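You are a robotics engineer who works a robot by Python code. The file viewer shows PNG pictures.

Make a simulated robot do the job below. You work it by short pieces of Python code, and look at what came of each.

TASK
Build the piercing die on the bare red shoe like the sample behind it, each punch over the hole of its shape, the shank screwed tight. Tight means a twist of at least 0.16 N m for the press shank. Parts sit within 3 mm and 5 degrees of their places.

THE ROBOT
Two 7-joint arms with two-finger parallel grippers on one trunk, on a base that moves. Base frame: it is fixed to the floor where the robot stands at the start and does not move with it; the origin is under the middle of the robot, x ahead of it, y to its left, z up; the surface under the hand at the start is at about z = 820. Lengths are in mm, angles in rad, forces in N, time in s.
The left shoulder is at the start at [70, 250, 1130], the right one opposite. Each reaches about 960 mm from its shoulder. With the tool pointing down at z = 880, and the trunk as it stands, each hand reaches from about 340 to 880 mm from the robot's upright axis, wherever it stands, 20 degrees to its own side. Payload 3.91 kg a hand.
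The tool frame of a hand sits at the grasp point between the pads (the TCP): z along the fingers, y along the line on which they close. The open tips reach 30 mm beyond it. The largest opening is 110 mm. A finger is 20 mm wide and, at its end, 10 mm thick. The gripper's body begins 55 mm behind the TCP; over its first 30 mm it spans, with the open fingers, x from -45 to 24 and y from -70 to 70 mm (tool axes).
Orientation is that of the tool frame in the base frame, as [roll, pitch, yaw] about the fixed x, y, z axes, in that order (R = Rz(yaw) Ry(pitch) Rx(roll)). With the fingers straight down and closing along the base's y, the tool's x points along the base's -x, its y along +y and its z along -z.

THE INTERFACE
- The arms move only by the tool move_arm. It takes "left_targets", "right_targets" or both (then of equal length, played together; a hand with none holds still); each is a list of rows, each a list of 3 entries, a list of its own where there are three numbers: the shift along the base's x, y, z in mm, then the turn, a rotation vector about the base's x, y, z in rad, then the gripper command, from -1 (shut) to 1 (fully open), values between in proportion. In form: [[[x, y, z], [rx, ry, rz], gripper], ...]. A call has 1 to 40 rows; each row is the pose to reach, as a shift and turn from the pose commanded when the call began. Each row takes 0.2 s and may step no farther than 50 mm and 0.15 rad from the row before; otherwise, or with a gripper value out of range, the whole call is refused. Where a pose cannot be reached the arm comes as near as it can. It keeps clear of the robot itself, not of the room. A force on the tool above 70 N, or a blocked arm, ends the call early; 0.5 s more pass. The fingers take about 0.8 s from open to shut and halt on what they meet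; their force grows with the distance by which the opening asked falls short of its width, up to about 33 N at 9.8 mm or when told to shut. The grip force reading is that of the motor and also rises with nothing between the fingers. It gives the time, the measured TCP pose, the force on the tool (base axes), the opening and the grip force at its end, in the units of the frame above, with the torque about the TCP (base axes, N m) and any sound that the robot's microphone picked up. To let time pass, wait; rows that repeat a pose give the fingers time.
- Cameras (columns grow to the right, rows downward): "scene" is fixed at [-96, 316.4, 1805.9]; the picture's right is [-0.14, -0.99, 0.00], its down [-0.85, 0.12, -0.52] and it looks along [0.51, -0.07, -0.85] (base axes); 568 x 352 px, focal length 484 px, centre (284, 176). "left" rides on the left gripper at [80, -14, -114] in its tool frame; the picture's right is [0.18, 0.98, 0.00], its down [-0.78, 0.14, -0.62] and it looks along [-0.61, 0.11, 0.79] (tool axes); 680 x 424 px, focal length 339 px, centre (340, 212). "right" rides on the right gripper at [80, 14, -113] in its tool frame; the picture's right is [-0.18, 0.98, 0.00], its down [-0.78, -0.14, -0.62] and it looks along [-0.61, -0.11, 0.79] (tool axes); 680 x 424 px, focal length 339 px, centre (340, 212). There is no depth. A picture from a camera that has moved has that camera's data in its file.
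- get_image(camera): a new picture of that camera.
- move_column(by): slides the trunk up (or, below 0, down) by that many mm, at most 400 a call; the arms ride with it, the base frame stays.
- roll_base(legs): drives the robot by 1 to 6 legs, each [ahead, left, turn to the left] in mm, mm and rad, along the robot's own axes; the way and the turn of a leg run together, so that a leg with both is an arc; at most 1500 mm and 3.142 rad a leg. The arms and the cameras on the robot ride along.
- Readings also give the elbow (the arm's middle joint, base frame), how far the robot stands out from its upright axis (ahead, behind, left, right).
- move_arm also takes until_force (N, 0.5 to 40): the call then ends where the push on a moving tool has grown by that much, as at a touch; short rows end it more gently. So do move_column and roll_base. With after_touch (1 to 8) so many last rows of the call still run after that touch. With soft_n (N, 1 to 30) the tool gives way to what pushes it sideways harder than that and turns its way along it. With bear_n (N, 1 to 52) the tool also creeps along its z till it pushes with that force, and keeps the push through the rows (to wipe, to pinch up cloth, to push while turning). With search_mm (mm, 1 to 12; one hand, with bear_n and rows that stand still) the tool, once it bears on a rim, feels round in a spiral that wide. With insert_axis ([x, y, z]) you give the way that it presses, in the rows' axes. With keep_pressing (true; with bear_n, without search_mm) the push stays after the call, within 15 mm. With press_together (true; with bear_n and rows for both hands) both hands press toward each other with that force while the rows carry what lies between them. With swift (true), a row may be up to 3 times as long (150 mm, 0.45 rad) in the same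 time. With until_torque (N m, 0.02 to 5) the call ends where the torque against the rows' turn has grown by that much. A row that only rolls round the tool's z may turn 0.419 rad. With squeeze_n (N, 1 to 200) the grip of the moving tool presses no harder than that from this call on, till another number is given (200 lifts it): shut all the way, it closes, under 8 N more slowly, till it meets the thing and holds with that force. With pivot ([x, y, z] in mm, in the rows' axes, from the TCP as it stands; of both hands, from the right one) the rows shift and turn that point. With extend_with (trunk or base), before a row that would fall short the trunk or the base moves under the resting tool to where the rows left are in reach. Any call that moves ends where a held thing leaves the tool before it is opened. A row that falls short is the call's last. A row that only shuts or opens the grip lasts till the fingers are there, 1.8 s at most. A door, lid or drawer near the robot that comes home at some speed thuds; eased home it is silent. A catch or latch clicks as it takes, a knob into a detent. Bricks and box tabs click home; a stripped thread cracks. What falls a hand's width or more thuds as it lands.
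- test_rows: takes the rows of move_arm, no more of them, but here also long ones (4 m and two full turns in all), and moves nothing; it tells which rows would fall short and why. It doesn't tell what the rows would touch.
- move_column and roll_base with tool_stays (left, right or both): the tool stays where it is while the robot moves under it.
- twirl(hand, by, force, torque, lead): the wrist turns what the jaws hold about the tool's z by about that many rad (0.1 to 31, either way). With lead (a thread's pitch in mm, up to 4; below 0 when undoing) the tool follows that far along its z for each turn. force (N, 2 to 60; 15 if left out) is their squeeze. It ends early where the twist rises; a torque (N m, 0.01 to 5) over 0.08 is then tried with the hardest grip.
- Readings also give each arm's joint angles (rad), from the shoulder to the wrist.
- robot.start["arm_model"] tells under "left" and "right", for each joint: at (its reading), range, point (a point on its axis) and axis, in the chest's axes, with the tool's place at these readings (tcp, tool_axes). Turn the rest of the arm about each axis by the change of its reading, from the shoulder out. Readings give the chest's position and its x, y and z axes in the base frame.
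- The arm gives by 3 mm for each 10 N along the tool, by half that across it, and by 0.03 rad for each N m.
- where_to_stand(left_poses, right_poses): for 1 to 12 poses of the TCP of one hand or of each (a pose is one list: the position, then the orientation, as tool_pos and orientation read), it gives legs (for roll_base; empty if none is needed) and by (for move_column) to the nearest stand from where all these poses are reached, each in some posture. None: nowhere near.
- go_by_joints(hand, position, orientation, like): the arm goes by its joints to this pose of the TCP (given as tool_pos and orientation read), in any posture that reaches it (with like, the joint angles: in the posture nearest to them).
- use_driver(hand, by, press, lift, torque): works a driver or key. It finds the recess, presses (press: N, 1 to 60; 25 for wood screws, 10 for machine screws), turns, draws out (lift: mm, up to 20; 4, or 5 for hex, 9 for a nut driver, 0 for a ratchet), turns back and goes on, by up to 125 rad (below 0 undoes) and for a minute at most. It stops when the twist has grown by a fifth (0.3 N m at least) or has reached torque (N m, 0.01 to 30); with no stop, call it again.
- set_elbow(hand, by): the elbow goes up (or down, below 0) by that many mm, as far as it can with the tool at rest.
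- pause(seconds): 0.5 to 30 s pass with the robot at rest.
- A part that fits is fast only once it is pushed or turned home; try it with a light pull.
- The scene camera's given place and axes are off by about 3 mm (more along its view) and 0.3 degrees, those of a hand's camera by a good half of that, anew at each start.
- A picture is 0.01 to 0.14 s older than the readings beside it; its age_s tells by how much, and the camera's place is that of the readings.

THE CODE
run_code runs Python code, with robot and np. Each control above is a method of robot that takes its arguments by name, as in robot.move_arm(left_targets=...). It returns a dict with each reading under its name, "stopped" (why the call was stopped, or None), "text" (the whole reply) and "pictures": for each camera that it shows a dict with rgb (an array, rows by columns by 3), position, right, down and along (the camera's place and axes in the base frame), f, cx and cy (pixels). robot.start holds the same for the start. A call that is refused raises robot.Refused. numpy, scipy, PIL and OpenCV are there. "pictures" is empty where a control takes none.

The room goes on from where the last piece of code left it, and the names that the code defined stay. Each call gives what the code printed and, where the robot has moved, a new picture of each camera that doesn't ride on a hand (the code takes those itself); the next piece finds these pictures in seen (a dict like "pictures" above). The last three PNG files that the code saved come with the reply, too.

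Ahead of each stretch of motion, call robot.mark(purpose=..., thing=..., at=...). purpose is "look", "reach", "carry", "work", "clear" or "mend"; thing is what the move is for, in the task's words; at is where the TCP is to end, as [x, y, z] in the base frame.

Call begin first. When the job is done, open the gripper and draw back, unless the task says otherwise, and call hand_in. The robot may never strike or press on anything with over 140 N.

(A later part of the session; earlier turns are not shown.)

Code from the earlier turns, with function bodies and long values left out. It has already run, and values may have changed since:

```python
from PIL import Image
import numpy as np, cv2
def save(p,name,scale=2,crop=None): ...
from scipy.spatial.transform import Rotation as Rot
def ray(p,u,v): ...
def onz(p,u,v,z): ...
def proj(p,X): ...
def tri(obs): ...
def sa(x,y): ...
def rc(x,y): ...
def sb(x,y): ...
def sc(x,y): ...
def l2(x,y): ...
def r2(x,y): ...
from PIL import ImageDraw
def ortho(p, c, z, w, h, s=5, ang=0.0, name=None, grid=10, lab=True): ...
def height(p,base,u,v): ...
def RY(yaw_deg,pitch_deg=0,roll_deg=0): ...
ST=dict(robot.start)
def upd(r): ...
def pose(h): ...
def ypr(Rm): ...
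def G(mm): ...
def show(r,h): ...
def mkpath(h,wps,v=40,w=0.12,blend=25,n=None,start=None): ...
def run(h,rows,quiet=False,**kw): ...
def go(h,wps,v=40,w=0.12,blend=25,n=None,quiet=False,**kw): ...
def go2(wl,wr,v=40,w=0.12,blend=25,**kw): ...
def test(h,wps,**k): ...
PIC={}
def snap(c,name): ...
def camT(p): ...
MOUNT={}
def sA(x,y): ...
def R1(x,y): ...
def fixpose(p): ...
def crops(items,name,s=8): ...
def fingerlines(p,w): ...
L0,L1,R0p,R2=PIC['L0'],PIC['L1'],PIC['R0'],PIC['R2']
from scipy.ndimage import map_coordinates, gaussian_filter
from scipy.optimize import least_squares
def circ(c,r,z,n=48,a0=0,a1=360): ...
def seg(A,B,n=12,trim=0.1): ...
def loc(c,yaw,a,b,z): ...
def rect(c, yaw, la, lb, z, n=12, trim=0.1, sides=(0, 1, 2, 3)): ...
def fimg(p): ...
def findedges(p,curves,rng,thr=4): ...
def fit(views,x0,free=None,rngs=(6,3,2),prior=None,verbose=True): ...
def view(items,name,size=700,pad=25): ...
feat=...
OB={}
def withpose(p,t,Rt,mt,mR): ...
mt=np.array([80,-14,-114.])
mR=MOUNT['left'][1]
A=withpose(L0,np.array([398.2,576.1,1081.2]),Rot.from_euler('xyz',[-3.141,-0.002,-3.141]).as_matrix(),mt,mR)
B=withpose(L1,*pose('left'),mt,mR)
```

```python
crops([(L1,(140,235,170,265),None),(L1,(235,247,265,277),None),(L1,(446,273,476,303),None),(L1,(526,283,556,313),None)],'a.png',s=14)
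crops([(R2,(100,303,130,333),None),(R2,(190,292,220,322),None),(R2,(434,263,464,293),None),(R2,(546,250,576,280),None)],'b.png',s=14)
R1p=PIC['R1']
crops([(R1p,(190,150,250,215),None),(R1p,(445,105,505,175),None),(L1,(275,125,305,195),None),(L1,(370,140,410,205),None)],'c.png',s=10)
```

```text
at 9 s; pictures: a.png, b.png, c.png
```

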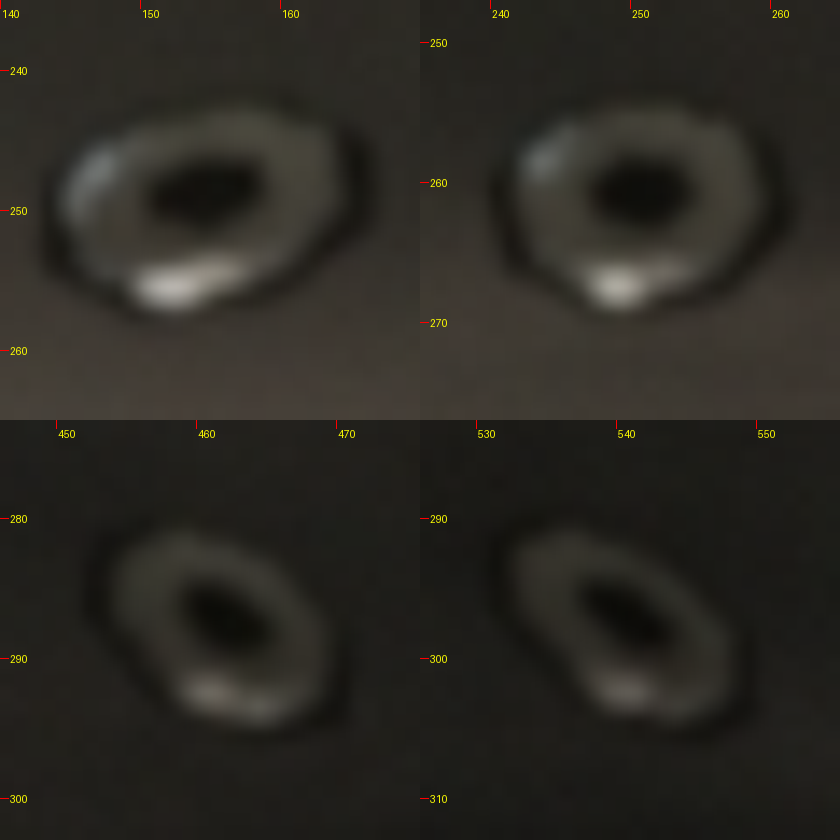

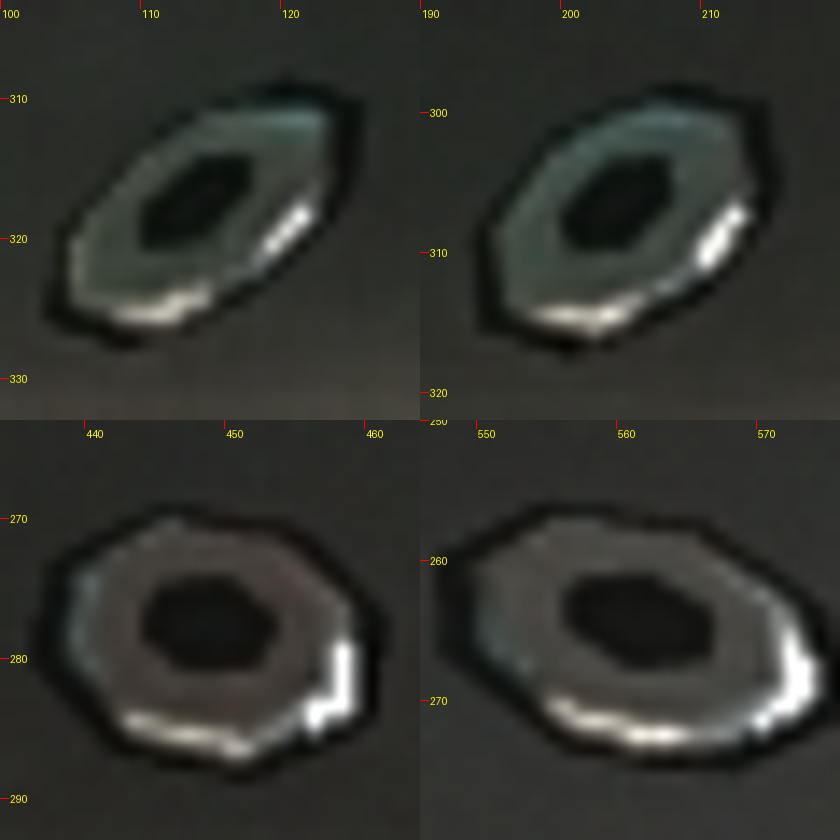

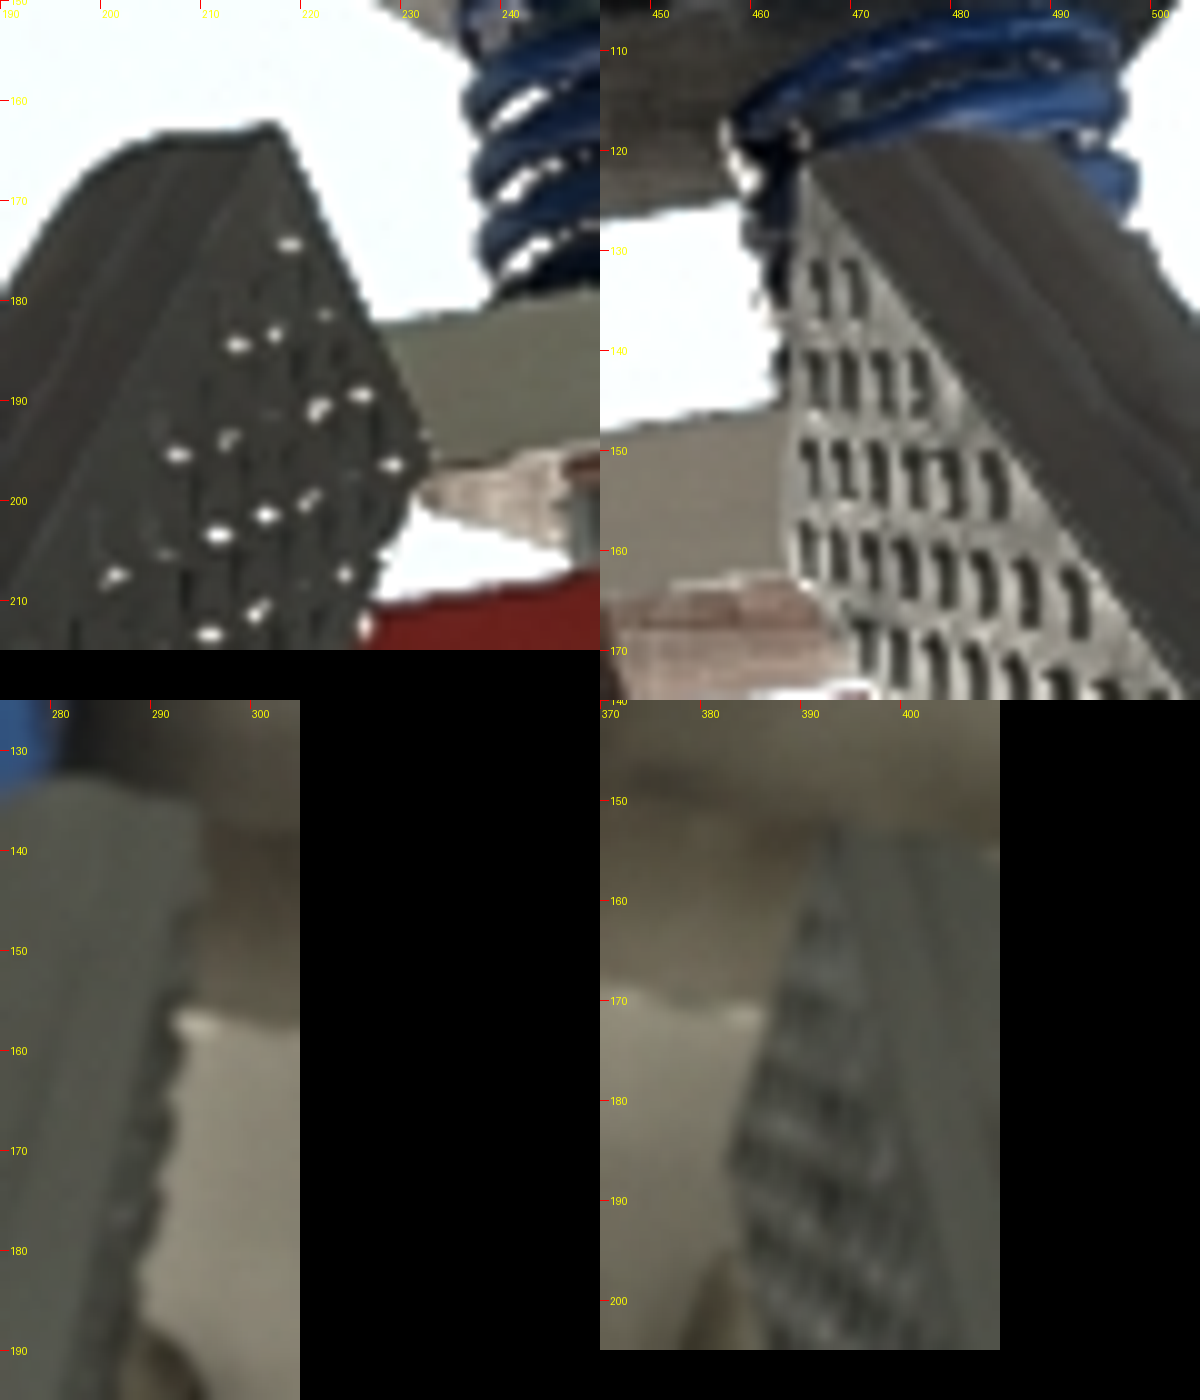

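```python
NOM={'left':np.array([80,-14.4,-113.7]),'right':np.array([81.2,14.5,-113.3])}
def nomR(h):
    sg=1 if h=='left' else -1
    M=np.array([[0.1778*sg,-0.7748,-0.6068],[0.9841,0.1402*sg,0.1092*sg],[0,-0.6165,0.7874]]);U,_,Vt=np.linalg.svd(M);return U@Vt
scr={'left':[(154.6,248.7),(250.8,260.7),(462.2,287.1),(540.7,296.8)],'right':[(113.9,317.4),(204.0,306.5),(448.8,277.5),(561.5,264.4)]}
fing={'left':[(110,-1,1,224.7,123.8),(110,-1,-1,225.7,160.8),(110,1,1,456.5,162.4),(110,1,-1,441.5,193.5),(45.5,-1,1,295.3,135.3),(45.5,1,1,392.5,152.7),(45.5,1,-1,382.5,186)],
 'right':[(110,-1,1,217.7,161.8),(110,-1,-1,233.3,195.8),(110,1,1,465.3,120.8),(110,1,-1,463.3,162),(40,-1,1,291.5,149.7),(40,-1,-1,302,186),(40,1,1,384,134)]}
def tcam(t,Rm): return dict(position=t,right=Rm[:,0],down=Rm[:,1],along=Rm[:,2],f=339.2,cx=340.,cy=212.)
def mount_of(h,d):
    Rn=nomR(h);return NOM[h]+Rn@d[:3],Rn@Rot.from_rotvec(d[3:6]).as_matrix()
def gres(x):
    out=[];xs,zs,y1,y2,hw,dw=x[12:18]
    for i,h in enumerate(('left','right')):
        d=x[6*i:6*i+6];c=tcam(*mount_of(h,d))
        out+=list(((proj(c,[[xs,y,zs] for y in (-y2,-y1,y1,y2)])-scr[h])/0.2).ravel())
        for w,sy,sx,u,v in fing[h]: out+=list((proj(c,[sx*hw,sy*(w+dw)/2,30])-[u,v])/0.6)
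        out+=list(d[:3]/[2,2,6])+list(d[3:]/np.radians(0.2))
    out+=[(hw-10)/0.5,dw/0.5,(xs-24)/2]
    return np.array(out)
s=least_squares(gres,np.r_[np.zeros(12),24,-65,24,43,10,0]);xg=s.x
print(xg[:3],np.degrees(xg[3:6]),xg[6:9],np.degrees(xg[9:12]),xg[12:]);print(s.fun)
print(np.sqrt(np.diag(np.linalg.inv(s.jac.T@s.jac))))
TM={h:mount_of(h,xg[6*i:6*i+6]) for i,h in enumerate(('left','right'))};print(TM)
```

```text
[-0.62  0.27 -2.91] [ 0.07  0.06 -0.11] [-0.45 -0.43  8.17] [-0.06  0.12  0.07] [ 23.51 -63.12  25.02  45.58   9.82   1.09]
[ 0.49  0.15 -0.43 -0.01 -0.56 -0.29  0.68  0.28  0.01 -0.28  0.09  0.43 -0.86 -0.16  0.05  1.8   0.41  0.29 -0.12 -1.71 -0.82 -1.11 -0.31  0.13 -0.49  0.35
  0.28 -0.53  0.03 -0.9  -0.04  0.37  0.09  0.72  0.02 -0.36 -0.37  0.46 -0.05  1.04  0.53  0.1   0.46 -1.65 -0.1   0.15  0.34 -0.29 -1.51  0.95 -0.23 -0.22
  1.36 -0.29  0.58  0.35 -0.37  2.18 -0.24]
[0.25 0.41 0.61 0.   0.   0.   0.21 0.38 0.58 0.   0.   0.   0.51 0.55 0.22 0.39 0.09 0.31]
{'left': (array([  81.45,  -15.29, -116.16]), array([[ 0.18, -0.78, -0.61],
       [ 0.98,  0.14,  0.11],
       [ 0.  , -0.62,  0.79]])), 'right': (array([  76.66,   13.22, -106.6 ]), array([[-0.18, -0.77, -0.61],
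       [ 0.98, -0.14, -0.11],
       [-0.  , -0.62,  0.79]]))}
at 9 s; pictures: none, as the robot has not moved
```

```python
NM={'left':np.array([80,-14.3,-113.5]),'right':np.array([80.2,14.3,-113.4])}
def finish(p,t_read,R_read):
    """blend TCP reading and camera-derived TCP; set corrected camera"""
    h=p['cam']
    if 'raw' not in p: p['raw']=camT(p)
    c,Rc=p['raw'];U,_,Vt=np.linalg.svd(Rc@nomR(h).T);Rt=U@Vt
    t2=c-Rt@NM[h]
    p['t_read'],p['t_cam']=np.array(t_read),t2
    p['tcp']=(t2+t_read)/2;p['R']=Rot.from_matrix(np.array([Rt,R_read])).mean().as_matrix()
    p.update({k:v for k,v in withpose(p,p['tcp'],p['R'],*TM[h]).items()})
    return p
E=lambda e:Rot.from_euler('xyz',e).as_matrix()
finish(PIC['L0'],np.array([398.2,576.1,1081.2]),E([-3.141,-0.002,-3.141]))
finish(PIC['R0'],np.array([501.6,10.1,1156.0]),E([-3.141,-0.003,3.141]))
finish(PIC['R1'],np.array([584.3,239.3,984.7]),RY(16.36,44.92,-0.44))
finish(PIC['R2'],*pose('right'));finish(PIC['L1'],*pose('left'))
SC=np.zeros(6)
def adj(p,d):
    q=dict(p);c,Rc=camT(p);Rc=Rot.from_rotvec(d[3:6]).as_matrix()@Rc;q['position']=c+d[:3];q['right'],q['down'],q['along']=Rc.T
    fimg(p);q['_f']=p['_f'];return q
def snap(c,name):
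    r=robot.get_image(camera=c);p=dict(r['pictures'][c]);p['cam']=c
    if c!='scene': finish(p,*pose(c));p['w']=ST[c+'_grip_width']
    else: p=adj(p,SC)
    PIC[name]=p
    return p
def a_(x,y): return ('S0',315+x/8,45+y/8)
def b_(x,y): return ('S0',230+x/10,140+y/10)
def c_(x,y): return ('S0',70+x/7,130+y/7)
def A_(x,y): return ('S0',185+x/10,30+y/10)
def r0(x,y): return ('R0',140+x/5,y/5)
def h2(n,x,y): return (n,x/2,y/2)
PT=dict(
 whiteL=[a_(487,711),r0(1005,497)], white1=[a_(602,655),r0(862,587),h2('R2',924,40)],white2=[a_(700,606),r0(742,660),h2('R2',921,170)],white3=[a_(800,560),r0(630,730),h2('R2',920,275)],white4=[a_(895,513),r0(523,797),h2('R2',917,361)],
 redL=[a_(307,494),r0(1192,793)],redC=[a_(564,375),r0(891,954),h2('R2',1226,167)],redR=[a_(814,262),r0(629,1091),h2('R2',1156,406)],
 blackL=[a_(143,301),r0(1338,1024),h2('R1',185,186)],black1=[a_(256,254),r0(1214,1082),h2('R1',105,208)],
 gFa=[r0(714,280),h2('R2',653,51)],gFb=[r0(748,326),h2('R2',696,43)],gFc=[r0(281,593),h2('R2',725,418)],gFd=[r0(316,629),h2('R2',756,413)],
 gNa=[r0(553,57),h2('R2',479,93)],gNb=[r0(592,105),h2('R2',523,84)],
 shoeBoltFR=[b_(1038,155),r0(1470,195)], shoeCornerFR=[b_(1072,78),r0(1420,298)],
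 shoeBoltFL=[b_(177,487),h2('L0',155,146)],pillarholeL=[b_(295,628),h2('L0',79,47)],
 sBoltL=[A_(305,912),h2('R1',987,42),h2('R0',1303,232),h2('L0',37,492)],sBoltR=[A_(1108,630),h2('R1',429,152)],sCornerR=[A_(1197,660),h2('R1',366,137)],sCornerRb=[A_(1190,725),h2('R1',362,71)],
 shankTop=[c_(578,180),h2('L0',546,402)],pSmall=[c_(650,366),('L0',*OB['pSmall'][0]),('L1',*OB['pSmall'][1])],pBig=[c_(430,446),h2('L0',653,261)],
 bBig=[c_(404,684),('L0',*OB['bBig'][0]),('L1',*OB['bBig'][1])],spring=[c_(563,598),('L0',*OB['spring'][0]),('L1',*OB['spring'][1])],sleeve=[c_(894,510),('L0',*OB['sleeve'][0]),('L1',*OB['sleeve'][1])],
 bSq=[c_(748,574),h2('L0',484,124),h2('L1',292,163)],bSmall=[c_(748,708),h2('L0',486,15)],
 peg1=[c_(326,838),h2('L0',783,21),h2('L1',840,149)],peg2=[c_(547,750),h2('L0',633,41),h2('L1',595,102)],
 blockFR=[c_(852,64),h2('L0',414,426)],blockNR=[c_(998,385),h2('L0',318,210)],blockNL=[c_(172,700),h2('L0',852,149),h2('L1',884,359)])
names=['S0','L0','L1','R0','R1','R2'];keys=list(PT)
X0=np.array([tri([(PIC[n],u,v) for n,u,v in PT[k]])[0] for k in keys])
def bres(x):
    D=x[:36].reshape(6,6);X=x[36:].reshape(-1,3);C={n:adj(PIC[n],D[i]) for i,n in enumerate(names)};out=[]
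    for k,Xk in zip(keys,X):
        for n,u,v in PT[k]: out+=list((proj(C[n],Xk)-[u,v])/(0.3 if n=='S0' else 0.5))
    Rs=camT(PIC['S0'])[1]
    out+=list(Rs.T@D[0,:3]/[3,3,10])+list(D[0,3:]/np.radians(0.3))
    for i in range(1,6): out+=list(D[i,:3]/0.8)+list(D[i,3:]/np.radians(0.15))
    return np.array(out)
s=least_squares(bres,np.r_[np.zeros(36),X0.ravel()],loss='soft_l1')
D=s.x[:36].reshape(6,6)
for n,d in zip(names,D): print(n,d[:3],np.degrees(d[3:]))
XB=dict(zip(keys,s.x[36:].reshape(-1,3)))
for k in keys: print(k,XB[k],[np.round(proj(adj(PIC[n],D[names.index(n)]),XB[k])-[u,v],1).tolist() for n,u,v in PT[k]])
```

```text
S0 [ 1.09 -2.48 -2.21] [ 0.1  -0.    0.45]
L0 [ 0.16 -0.46 -1.29] [0.09 0.14 0.18]
L1 [ 0.02  0.87 -1.61] [ 0.12  0.03 -0.05]
R0 [-1.52 -0.11  0.89] [-0.11  0.01  0.35]
R1 [18.37 -0.24  7.22] [ 2.57  0.04 -3.13]
R2 [-0.28  0.3   0.02] [0.   0.04 0.  ]
whiteL [568.58  -0.28 850.9 ] [[-0.0, -0.0], [-0.0, -0.0]]
white1 [586.42 -40.64 848.5 ] [[-0.2, -0.0], [-0.2, 0.4], [-0.2, -0.1]]
white2 [600.34 -75.87 848.8 ] [[0.0, 0.0], [-0.1, 0.3], [-0.1, -0.1]]
white3 [ 616.06 -112.15  845.95] [[-0.3, -0.0], [-0.2, 0.3], [-0.2, -0.0]]
white4 [ 629.78 -147.31  846.27] [[-0.1, 0.0], [-0.2, -0.2], [0.1, 0.1]]
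redL [657.76  36.53 852.16] [[0.1, 0.1], [0.1, 0.1]]
redC [698.63 -57.21 847.57] [[-0.0, 0.1], [-0.1, -0.0], [0.0, 0.0]]
redR [ 736.6  -150.26  846.45] [[-0.5, -0.1], [-0.1, 0.0], [-0.1, 0.1]]
blackL [738.94  73.85 859.51] [[0.2, -0.3], [2.0, 0.1], [-0.1, -0.2]]
black1 [757.88  32.76 854.62] [[0.0, -0.1], [0.1, -0.1], [-0.0, -0.1]]
gFa [509.19 -58.18 846.29] [[-0.3, 0.0], [0.0, -0.1]]
gFb [521.7  -54.74 839.73] [[-0.6, 0.0], [0.1, -0.2]]
gFc [ 559.75 -184.43  852.65] [[0.1, -0.7], [0.2, 0.2]]
gFd [ 572.36 -181.83  849.38] [[0.0, -0.1], [0.0, 0.0]]
gNa [459.72 -77.8  852.29] [[0.3, -0.1], [-0.0, 0.1]]
gNb [470.86 -75.3  842.05] [[-0.1, 0.0], [0.0, -0.0]]
shoeBoltFR [520.3  112.66 850.26] [[0.1, 0.1], [0.2, 0.1]]
shoeCornerFR [539.46 100.92 852.45] [[0.1, 0.1], [0.2, 0.2]]
shoeBoltFL [460.16 323.73 846.67] [[-0.0, 0.0], [-0.0, 0.0]]
pillarholeL [420.63 301.07 845.57] [[-0.0, 0.1], [-0.0, 0.1]]
sBoltL [578.21 294.3  941.58] [[37.4, -0.4], [-0.0, 0.3], [0.0, -25.8], [0.9, -25.5]]
sBoltR [697.96 174.16 880.28] [[1.5, 0.0], [0.2, -0.0]]
sCornerR [685.99 157.42 880.14] [[0.0, 0.0], [0.0, 0.0]]
sCornerRb [682.91 159.39 859.38] [[-0.1, -0.0], [-0.1, -0.0]]
shankTop [548.24 528.54 891.71] [[0.1, 0.3], [-0.0, 0.4]]
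pSmall [475.98 506.28 891.49] [[-0.1, -0.1], [-0.0, 0.0], [-0.0, -0.1]]
pBig [454.46 573.29 892.78] [[-0.1, 0.3], [-0.2, 0.2]]
bBig [395.71 590.36 852.44] [[-0.1, -0.2], [0.0, 0.1], [0.0, -0.2]]
spring [416.72 540.5  858.57] [[-0.1, -0.6], [0.2, 0.1], [-0.0, -0.4]]
sleeve [428.48 435.49 865.7 ] [[0.1, -0.1], [0.7, -0.1], [-0.1, 0.0]]
bSq [417.27 483.4  857.05] [[-0.1, -0.3], [-2.5, -0.1], [0.3, -0.0]]
bSmall [372.67 485.09 852.18] [[-0.0, 0.0], [-0.0, 0.0]]
peg1 [351.86 615.16 841.43] [[0.1, -0.0], [0.3, -0.3], [-0.1, 0.1]]
peg2 [372.   548.88 840.76] [[0.1, 0.2], [-0.4, -0.8], [0.1, 0.6]]
blockFR [608.81 443.74 856.73] [[0.1, 0.2], [0.0, 0.3]]
blockNR [475.67 401.91 854.33] [[-0.0, 0.2], [-0.1, 0.2]]
blockNL [395.78 658.97 858.74] [[-0.2, 0.2], [-0.4, 0.1], [0.1, 0.1]]
at 9 s; pictures: none, as the robot has not moved
```

```python
PT['sBoltL']=[A_(305,912),h2('R1',987,42),h2('R0',1303,232)]
PT['sBoltR']=[A_(1108,630),h2('R1',429,152),h2('L0',37,492)]
PT['bSq']=[c_(748,574),h2('L0',486,124),h2('L1',303,165)]
flat=[['whiteL','white1','white2','white3','white4'],['redL','redC','redR'],['blackL','black1'],['gFa','gFb','gFc','gFd','gNa','gNb'],['shoeBoltFR','shoeBoltFL','sBoltL','sBoltR'],['shoeCornerFR','pillarholeL','sCornerR'],['bBig','bSq','bSmall'],['peg1','peg2'],['blockFR','blockNR','blockNL'],['pSmall','pBig']]
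X0=np.array([tri([(PIC[n],u,v) for n,u,v in PT[k]])[0] for k in keys])
def bres2(x):
    X=dict(zip(keys,x[36:].reshape(-1,3)))
    return np.r_[bres(x),[(X[k][2]-X[g[0]][2])/0.4 for g in flat for k in g[1:]]]
s=least_squares(bres2,np.r_[np.zeros(36),X0.ravel()],loss='soft_l1')
D=s.x[:36].reshape(6,6)
for n,d in zip(names,D): print(n,d[:3],np.degrees(d[3:]))
XB=dict(zip(keys,s.x[36:].reshape(-1,3)))
for k in keys: print(k,XB[k],[np.round(proj(adj(PIC[n],D[names.index(n)]),XB[k])-[u,v],1).tolist() for n,u,v in PT[k]])
```

```text
S0 [ 2.65 -0.14 -3.65] [-0.01 -0.01  0.42]
L0 [-0.14 -0.35  0.  ] [-0.05  0.06  0.07]
L1 [ 0.14  0.29 -0.38] [ 0.04 -0.01 -0.1 ]
R0 [ 0.19 -0.4   0.27] [ 0.01 -0.05 -0.01]
R1 [-0.36  0.02 -0.06] [-0.01  0.03  0.  ]
R2 [0.1  0.41 0.15] [ 0.03 -0.07 -0.11]
whiteL [571.26  -0.76 848.5 ] [[-0.0, 0.0], [-0.0, 0.0]]
white1 [587.4  -40.64 848.51] [[-0.1, 0.0], [-0.0, -0.1], [0.0, 0.0]]
white2 [601.38 -76.02 848.51] [[0.2, 0.1], [0.1, 0.0], [0.1, -0.0]]
white3 [ 615.65 -111.29  848.48] [[-0.1, -0.1], [0.0, 0.1], [-0.2, 0.0]]
white4 [ 629.33 -146.33  848.49] [[0.0, 0.0], [0.2, -0.3], [0.1, 0.2]]
redL [662.57  35.57 847.26] [[-0.0, 0.1], [-0.0, 0.2]]
redC [700.07 -57.57 847.24] [[0.1, 0.0], [0.4, -0.1], [0.0, 0.1]]
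redR [ 736.85 -150.43  847.26] [[-0.2, -0.0], [0.4, 0.1], [-0.2, 0.2]]
blackL [750.47  70.98 846.44] [[0.2, -0.0], [-0.0, -0.1], [0.1, -0.0]]
black1 [766.57  31.25 846.42] [[-0.3, -0.2], [0.0, -0.0], [-0.2, -0.0]]
gFa [509.92 -57.31 850.23] [[-0.3, 0.1], [0.0, -0.1]]
gFb [521.78 -52.99 850.19] [[-0.6, 1.0], [-0.1, -0.3]]
gFc [ 560.95 -185.94  850.28] [[-0.3, -0.8], [0.5, -0.0]]
gFd [ 572.65 -181.3   850.22] [[0.1, -0.0], [0.0, 0.0]]
gNa [460.25 -77.87 850.35] [[-0.2, -1.2], [0.5, -0.0]]
gNb [472.67 -73.15 850.13] [[0.2, 1.4], [-0.4, 0.0]]
shoeBoltFR [522.95 112.71 848.91] [[0.0, -0.1], [0.1, -0.1]]
shoeCornerFR [542.7  100.96 849.42] [[-0.1, 0.1], [-0.1, 0.1]]
shoeBoltFL [459.7  323.18 849.03] [[0.3, -0.0], [0.3, -0.1]]
pillarholeL [419.8  301.39 849.38] [[-0.1, 0.0], [-0.1, 0.1]]
sBoltL [662.78 384.03 848.91] [[0.1, -0.0], [0.1, -0.1], [0.1, 0.2]]
sBoltR [726.2  173.52 848.85] [[-0.0, 0.0], [0.0, 0.1], [-0.0, -0.1]]
sCornerR [713.   152.8  849.42] [[-0.2, -0.0], [-0.1, -0.0]]
sCornerRb [716.59 152.24 819.22] [[0.1, 0.0], [0.1, 0.0]]
shankTop [547.06 527.61 894.79] [[0.0, 0.2], [-0.0, 0.2]]
pSmall [475.64 505.53 893.47] [[-0.1, -0.2], [0.1, -0.2], [-0.1, -0.1]]
pBig [454.9  572.56 893.48] [[0.0, 0.2], [-0.0, 0.2]]
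bBig [395.64 589.31 854.66] [[-0.0, -0.3], [-0.0, -0.0], [0.1, -0.1]]
spring [416.64 539.65 860.58] [[-0.1, -0.7], [0.2, 0.1], [-0.0, -0.3]]
sleeve [428.15 435.1  867.95] [[0.2, -0.1], [1.0, -0.2], [-0.1, 0.0]]
bSq [418.59 483.8  854.68] [[-0.1, 0.1], [-1.2, 0.4], [0.2, -0.1]]
bSmall [372.54 484.48 854.65] [[0.0, -0.0], [0.0, -0.0]]
peg1 [352.15 614.25 842.8 ] [[0.1, -0.0], [0.2, -0.3], [-0.1, 0.2]]
peg2 [372.06 548.01 842.8 ] [[0.1, 0.1], [-0.4, -0.8], [0.1, 0.6]]
blockFR [608.03 442.91 859.12] [[0.2, 0.1], [0.2, 0.1]]
blockNR [474.17 401.99 859.03] [[-0.3, 0.1], [-0.3, 0.1]]
blockNL [396.37 658.44 859.15] [[-0.3, 0.2], [-0.3, 0.1], [-0.0, -0.0]]
at 9 s; pictures: none, as the robot has not moved
```

```python
SC=D[0].copy()
for n,d in zip(names,D): PIC[n]=adj(PIC[n],d)
S=PIC['S0'];R1p=PIC['R1'];L1=PIC['L1'];L0=PIC['L0']
# sample frame
a,b=XB['sBoltL'],XB['sBoltR'];ys=np.degrees(np.arctan2((a-b)[1],(a-b)[0]))-90;print('sample yaw',ys,np.linalg.norm(a-b))
a,b=XB['shoeBoltFL'],XB['shoeBoltFR'];yd=np.degrees(np.arctan2((a-b)[1],(a-b)[0]))-90;print('die yaw',yd,np.linalg.norm(a-b))
bb={n:onz(S,*b_(x,y)[1:],849.4) for n,(x,y) in dict(hl=(295,628),hr=(1087,313),bFL=(177,487),bFR=(1038,155),bNL=(331,805),bNR=(1215,446)).items()};print(bb)
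cd=np.mean(list(bb.values()),0);print(cd)
def todie(X,c=None,y=None):
    c=cd if c is None else c;y=np.radians(yd if y is None else y);d=np.asarray(X)[...,:2]-c[:2]
    return np.stack([d@[np.cos(y),np.sin(y)],d@[-np.sin(y),np.cos(y)],np.asarray(X)[...,2]],-1)
print({k:todie(v) for k,v in bb.items()})
for z in (861,863.5,866):
    print(z,[todie(onz(S,*b_(x,y)[1:],z))[:2] for x,y in ((468,523),(626,462),(777,402),(926,342),(440,398),(837,245),(560,627),(963,463))])
cs=loc((XB['sBoltL']+XB['sBoltR'])/2,ys,44,0,0)
def up(x,y): return (170+370-x/4,270-y/4)
def onplane(p,uv,c,yaw,a):
    o,d=ray(p,*uv);n=np.array([np.cos(np.radians(yaw)),np.sin(np.radians(yaw)),0]);t=(a-(o-c)@n)/(d@n);return todie(o+t*d,c,yaw)
for n,(x,y) in dict(bBig=(480,712),bSq=(652,684),bRect=(818,654),bSmall=(980,626),pillarTop=(1120,147)).items(): print(n,onplane(R1p,up(x,y),cs,ys,0))
for n,(x,y) in dict(dieBL=(352,950),dieBR=(1153,793)).items(): 
    B=todie(onz(R1p,*up(x,y),849.4),cs,ys);print(n,B)
print('die top',onplane(R1p,up(343,882),cs,ys,B[0]),onplane(R1p,up(1150,727),cs,ys,B[0]))
for n,(x,y) in dict(blackB=(1282,545),blackT=(1280,502),whiteB=(1240,350),whiteT=(1230,297),redB=(1260,232),redT=(1258,175)).items(): print(n,onplane(R1p,up(x,y),cs,ys,-25))
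m=lambda x:[circ(x[:2],x[2],854.7),circ(x[:2],x[3],854.7),circ(x[:2],x[2],x[4],20,150,240)]
x=fit([(L1,m),(L0,m)],[395.6,589.3,13.4,7.5,835])
view([(L1,m(x)),(L0,m(x))],'a.png')
```

```text
sample yaw 16.768000514898375 219.86043128699487
die yaw 16.7259619660651 219.7739882960435
{'hl': array([419.87, 301.23, 849.4 ]), 'hr': array([477.38, 110.05, 849.4 ]), 'bFL': array([459.56, 323.82, 849.4 ]), 'bFR': array([522.28, 113.02, 849.4 ]), 'bNL': array([375.25, 298.21, 849.4 ]), 'bNR': array([438.28,  88.02, 849.4 ])}
[448.77 205.72 849.4 ]
{'hl': array([ -0.19,  99.78, 849.4 ]), 'hr': array([ -0.13, -99.86, 849.4 ]), 'bFL': array([ 44.32, 110.  , 849.4 ]), 'bFR': array([  43.72, -109.94,  849.4 ]), 'bNL': array([-43.79, 109.74, 849.4 ]), 'bNR': array([ -43.92, -109.71,  849.4 ])}
861 [array([ 2.32, 56.22]), array([ 1.96, 17.44]), array([  2.02, -20.37]), array([  2.27, -58.33]), array([34.66, 48.73]), array([ 34.31, -51.51]), array([-30.12,  48.48]), array([-29.71, -51.45])]
863.5 [array([ 1.02, 56.76]), array([ 0.66, 18.09]), array([  0.72, -19.62]), array([  0.97, -57.48]), array([33.28, 49.3 ]), array([ 32.93, -50.68]), array([-31.33,  49.05]), array([-30.92, -50.62])]
866 [array([-0.28, 57.31]), array([-0.64, 18.74]), array([ -0.58, -18.87]), array([ -0.33, -56.63]), array([31.89, 49.87]), array([ 31.54, -49.85]), array([-32.55,  49.61]), array([-32.14, -49.79])]
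bBig [  0.    56.68 873.15]
bSq [ -0.    18.91 872.54]
bRect [  0.   -18.76 872.62]
bSmall [  0.   -56.59 872.4 ]
pillarTop [   0.   -100.37  977.39]
dieBL [-40.55  80.45 849.4 ]
dieBR [-40.83 -79.3  849.4 ]
die top [-40.83  79.8  863.43] [-40.83 -79.99 863.62]
blackB [ -25.   -118.78  889.92]
blackT [ -25.   -119.11  899.51]
whiteB [ -25.   -112.98  933.91]
whiteT [ -25.   -111.75  945.5 ]
redB [ -25.   -119.48  958.23]
redT [ -25.   -120.04  970.18]
fit [395.6  589.27  13.67   7.8  832.04] med res 0.20 n 232
at 9 s; pictures: a.png
```

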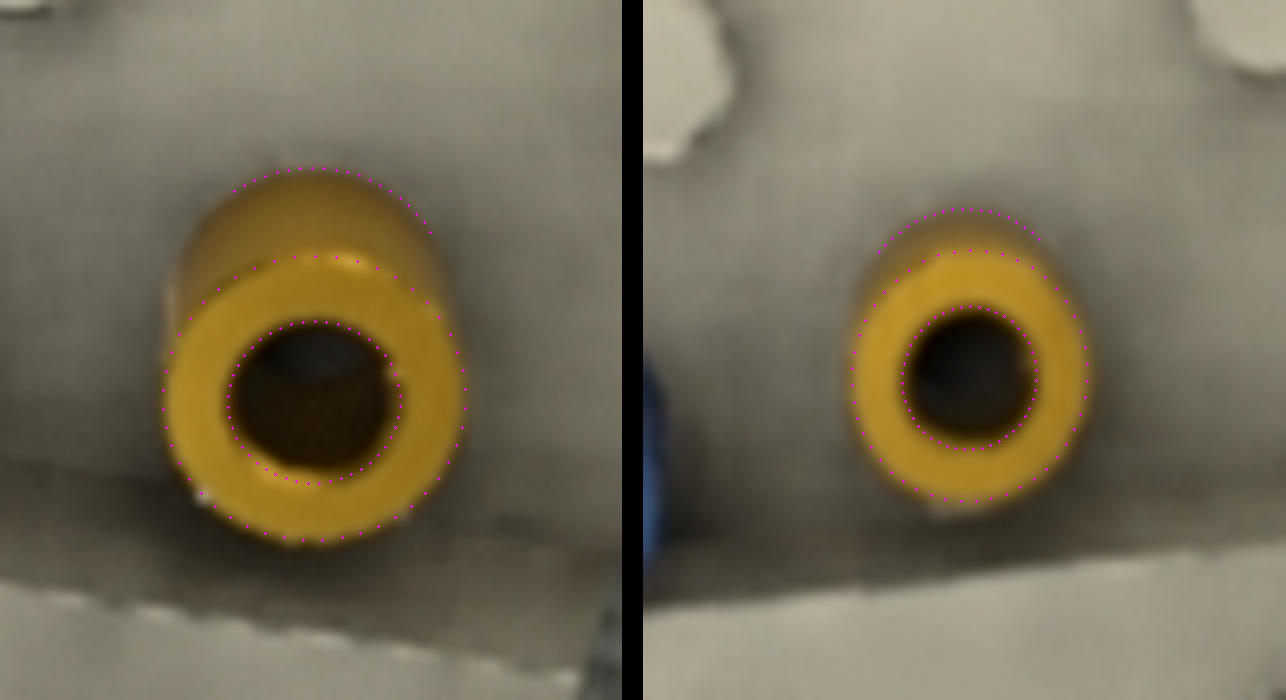

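```python
def tcp_of(p):
    c,Rc=camT(p);mt,mR=TM[p['cam']];Rt=Rc@mR.T;return c-Rt@mt,Rt
def gofrom(h,p,wps,v=40,w=0.12,blend=25,n=None,quiet=False,extra=None,**kw):
    rows=mkpath(h,wps,v,w,blend,n,start=tcp_of(p))
    if extra is not None: rows+= [[rows[-1][0],rows[-1][1],g] for g in extra]
    return run(h,rows,quiet,**kw)
def grip(h,g,n=1,**kw): return run(h,[[[0,0,0],[0,0,0],g]]*n,**kw)
YD=16.73;CD=np.array([448.8,205.7])
print(tcp_of(L1))
robot.mark(purpose="reach",thing="large round die button",at=[395.6,589.3,877.4])
r=gofrom('left',L1,[((395.6,589.3,900),RY(YD),G(42)),((395.6,589.3,877.4),RY(YD),G(40))],v=20,blend=10)
p=snap('left','L2');print(p['t_read'],p['t_cam'],ypr(p['R']))
m=lambda x:[circ(x[:2],x[2],x[4],20,150,240),circ(x[:2],x[2],x[4],20,-30,60),circ(x[:2],x[3],x[4])]
x=fit([(p,m)],[395.6,589.3,13.67,7.8,854.7],free=[0,1,2,3])
print('in tool',p['R'].T@(np.r_[x[:2],x[4]]-p['tcp']))
view([(p,m(x))],'a.png',size=900,pad=60)
```

```text
(array([395.69, 586.19, 925.21]), array([[-0.96, -0.28, -0.  ],
       [-0.28,  0.96, -0.  ],
       [ 0.  ,  0.  , -1.  ]]))
left t 10.8 pos [395.9 589.8 878.4] ypr [16.82 -0.06 -0.03] F [-0.8, -0.1, -0.5] T [0.02, 0.06, -0.02] w 40.2 gf 0.1 stop: None
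   > left joints allow a turn about the tool's z of: [3.491, -2.443]
[395.9 589.8 878.4] [396.49 589.73 879.1 ] [16.87 -0.06 -0.04]
fit [394.24 587.95  15.69   9.71 854.7 ] med res 0.41 n 34
in tool [ 2.37 -1.16 24.06]
at 11 s; pictures: scene, a.png
```

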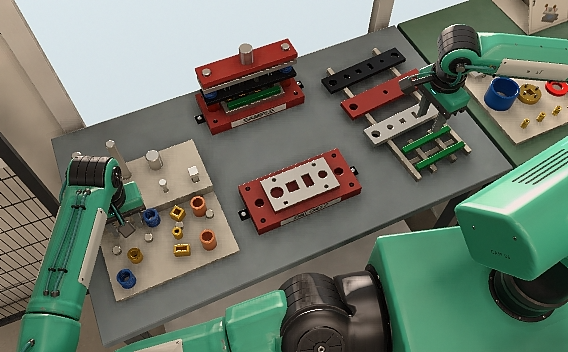

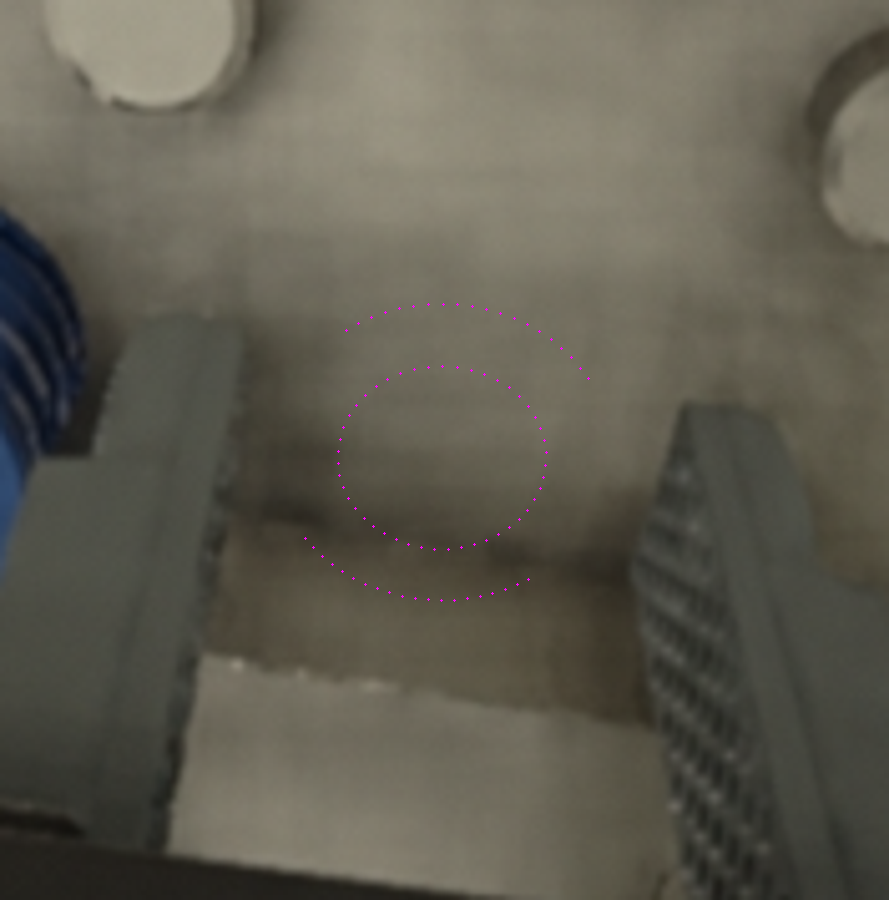

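```python
print(r['text'])
save(PIC['L2'],'l.png',2)
s1=snap('scene','S1');save(s1,'c.png',7,(70,130,250,310))
```

```text
t: 10.8
left_tool_pos: [395.9, 589.8, 878.4]
left_orientation: [-3.141, -0.001, -2.848]
left_wrist_force: [-0.8, -0.1, -0.5]
left_torque: [0.02, 0.06, -0.02]
left_grip_width: 40.2
left_finger_force: 0.1
left_joint angles: [-0.759, 1.337, 0.747, 1.934, 1.401, -1.604, 0.494]
left_elbow: [28.4, 639.1, 1060.3]
right_tool_pos: [525.3, -97.4, 966.9]
right_orientation: [-3.141, 0.002, 1.932]
right_wrist_force: [-0.6, -0.3, 0.3]
right_torque: [0.01, 0.0, 0.02]
right_grip_width: 40.0
right_finger_force: 0.0
right_joint angles: [1.62, 0.579, -1.546, 1.915, -1.52, 1.606, -0.597]
right_elbow: [414.4, -452.3, 1145.1]
left joints allow a turn about the tool's z of: [3.491, -2.443]
trunk travel left (down, up): [-565.0, 375.0]
robot x, y, heading: [3.1, 3.7, -0.001]
stands out: [585.0, 290.0, 712.0, 518.0]
chest position: [3.4, 1.5, 1127.9]
chest axes: [[1.0, 0.0, -0.0029], [0.0, 1.0, -0.0014], [0.0029, 0.0014, 1.0]]
at 11 s; pictures: l.png, c.png
```

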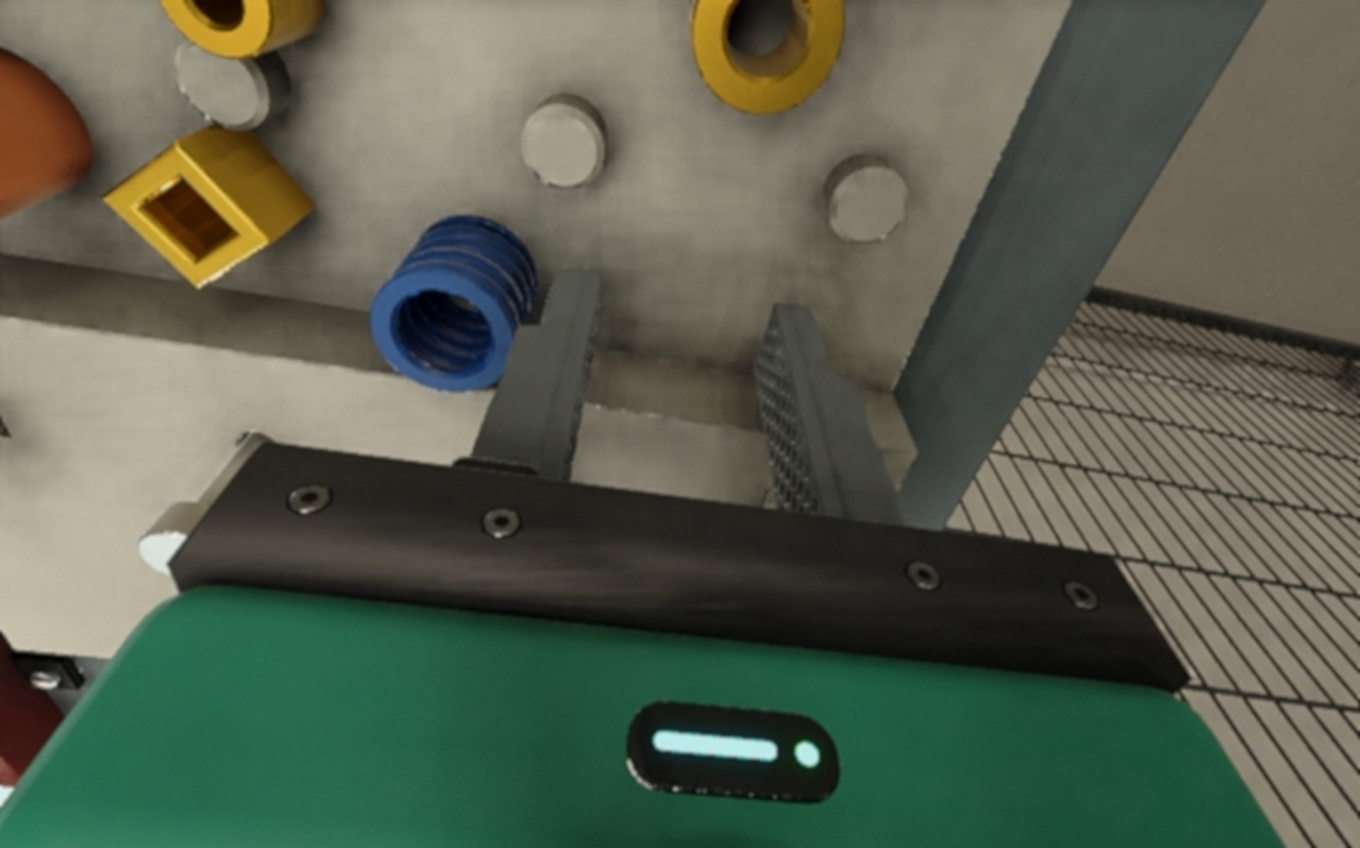

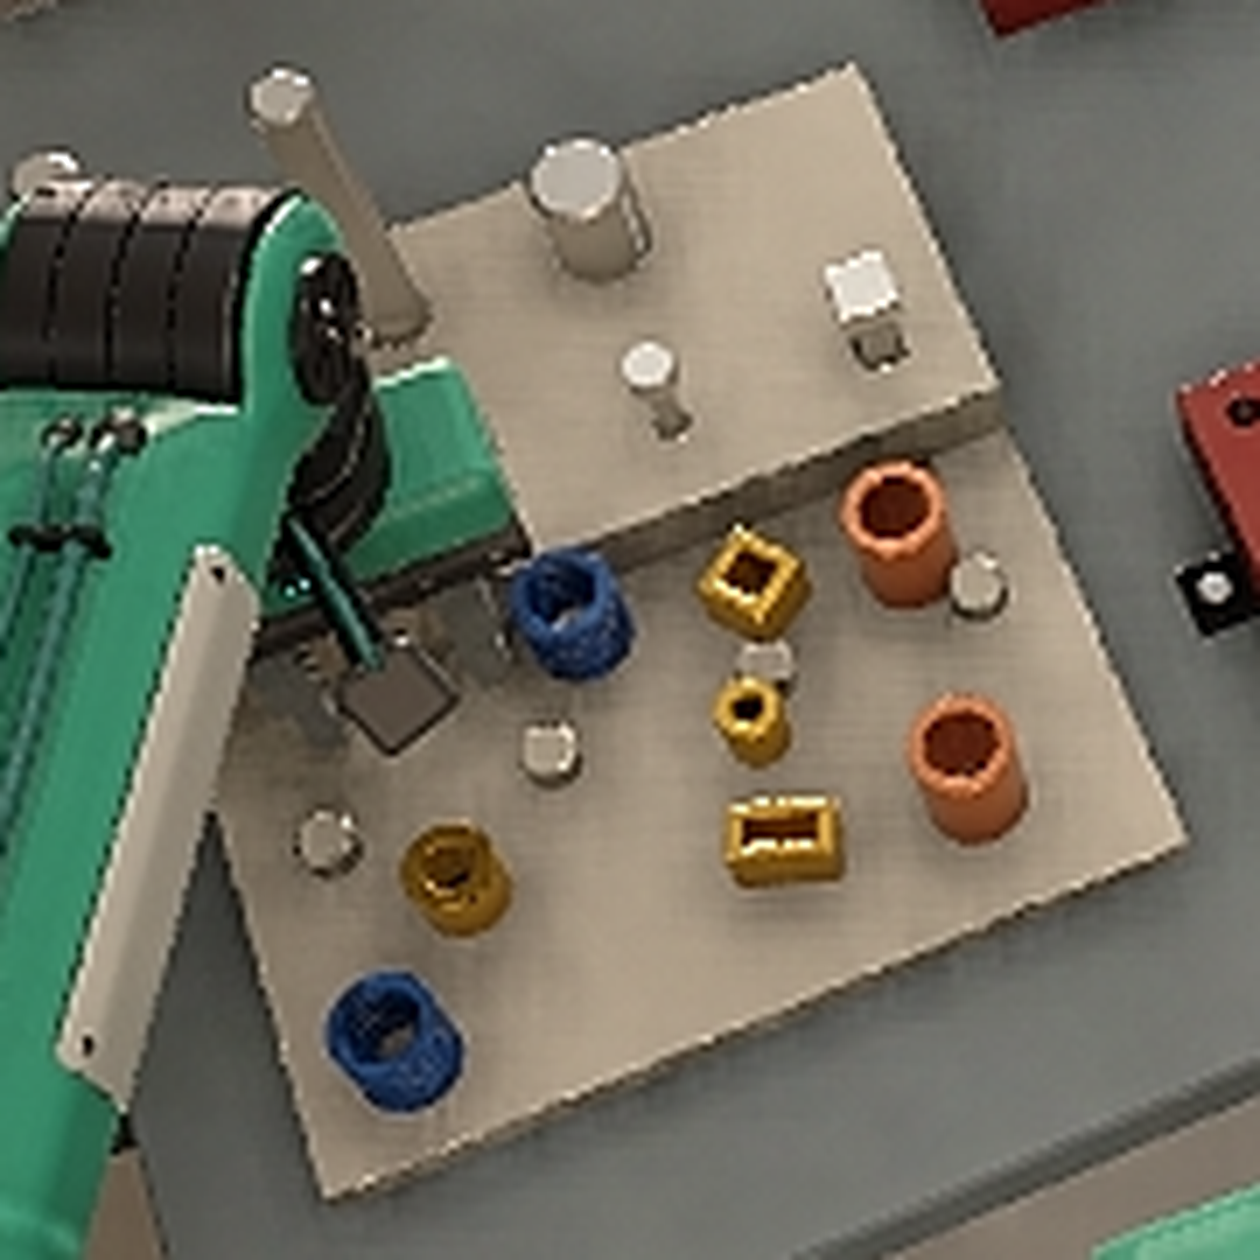

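```python
p=PIC['L2'];S1=PIC['S1']
c=onz(p,768/2,28/2,854.7);print(c,onz(S1,*c_(451,868)[1:],854.7))
m=lambda x:[circ(x[:2],x[2],x[4]),circ(x[:2],x[3],x[4])]
x=fit([(p,m)],[c[0],c[1],13.67,7.8,854.7],free=[0,1,2,3])
print('in tool',p['R'].T@(np.r_[x[:2],x[4]]-p['tcp']))
xs_=fit([(S1,m)],x,free=[0,1],rngs=(2,1.5))
view([(p,m(x)),(S1,m(xs_))],'a.png',size=700,pad=20)
print(onz(S1,*c_(385,1020)[1:],861))
```

```text
[332.36 574.19 854.7 ] [331.85 573.4  854.7 ]
fit [333.06 574.73  13.7    8.39 854.7 ] med res 0.18 n 56
in tool [64.75  3.95 24.12]
fit [332.68 574.45  13.7    8.39 854.7 ] med res 0.23 n 75
[284.13 589.47 861.  ]
at 11 s; pictures: a.png
```

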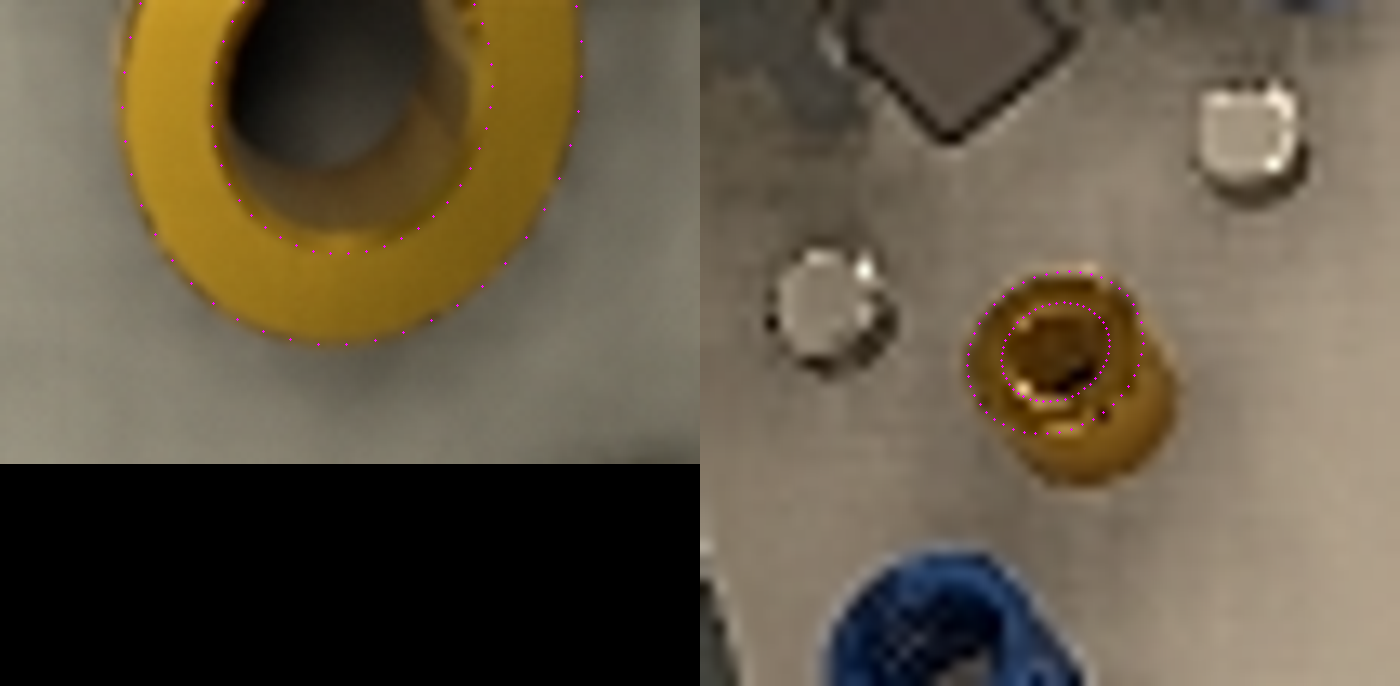

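```python
robot.mark(purpose="mend",thing="large round die button",at=[333,574.7,877.4])
r=gofrom('left',PIC['L2'],[((375,586,891),RY(YD),G(42)),((338,576,891),RY(YD),G(42)),((333,574.7,877.6),RY(YD),G(40))],v=22,blend=14)
p=snap('left','L3');print(p['t_read'],p['t_cam'],ypr(p['R']))
m=lambda x:[circ(x[:2],x[2],x[4],20,150,240),circ(x[:2],x[2],x[4],20,-30,60),circ(x[:2],x[3],x[4])]
x=fit([(p,m)],[333,574.7,13.67,8.2,854.7],free=[0,1,2,3])
print('in tool',p['R'].T@(np.r_[x[:2],x[4]]-p['tcp']))
view([(p,m(x))],'a.png',size=900,pad=60)
```

```text
left t 12.6 pos [332.1 575.4 876.4] ypr [16.94  0.11 -0.32] F [0.8, 0.0, -0.1] T [0.0, 0.02, 0.0] w 40.4 gf 0.0 stop: None
   > left joints allow a turn about the tool's z of: [3.491, -2.618]
[332.1 575.4 876.4] [333.45 576.24 877.5 ] [16.92  0.07 -0.24]
fit [332.69 573.36  13.91   7.55 854.7 ] med res 0.35 n 81
in tool [ 0.82 -2.23 22.26]
at 13 s; pictures: scene, a.png
```

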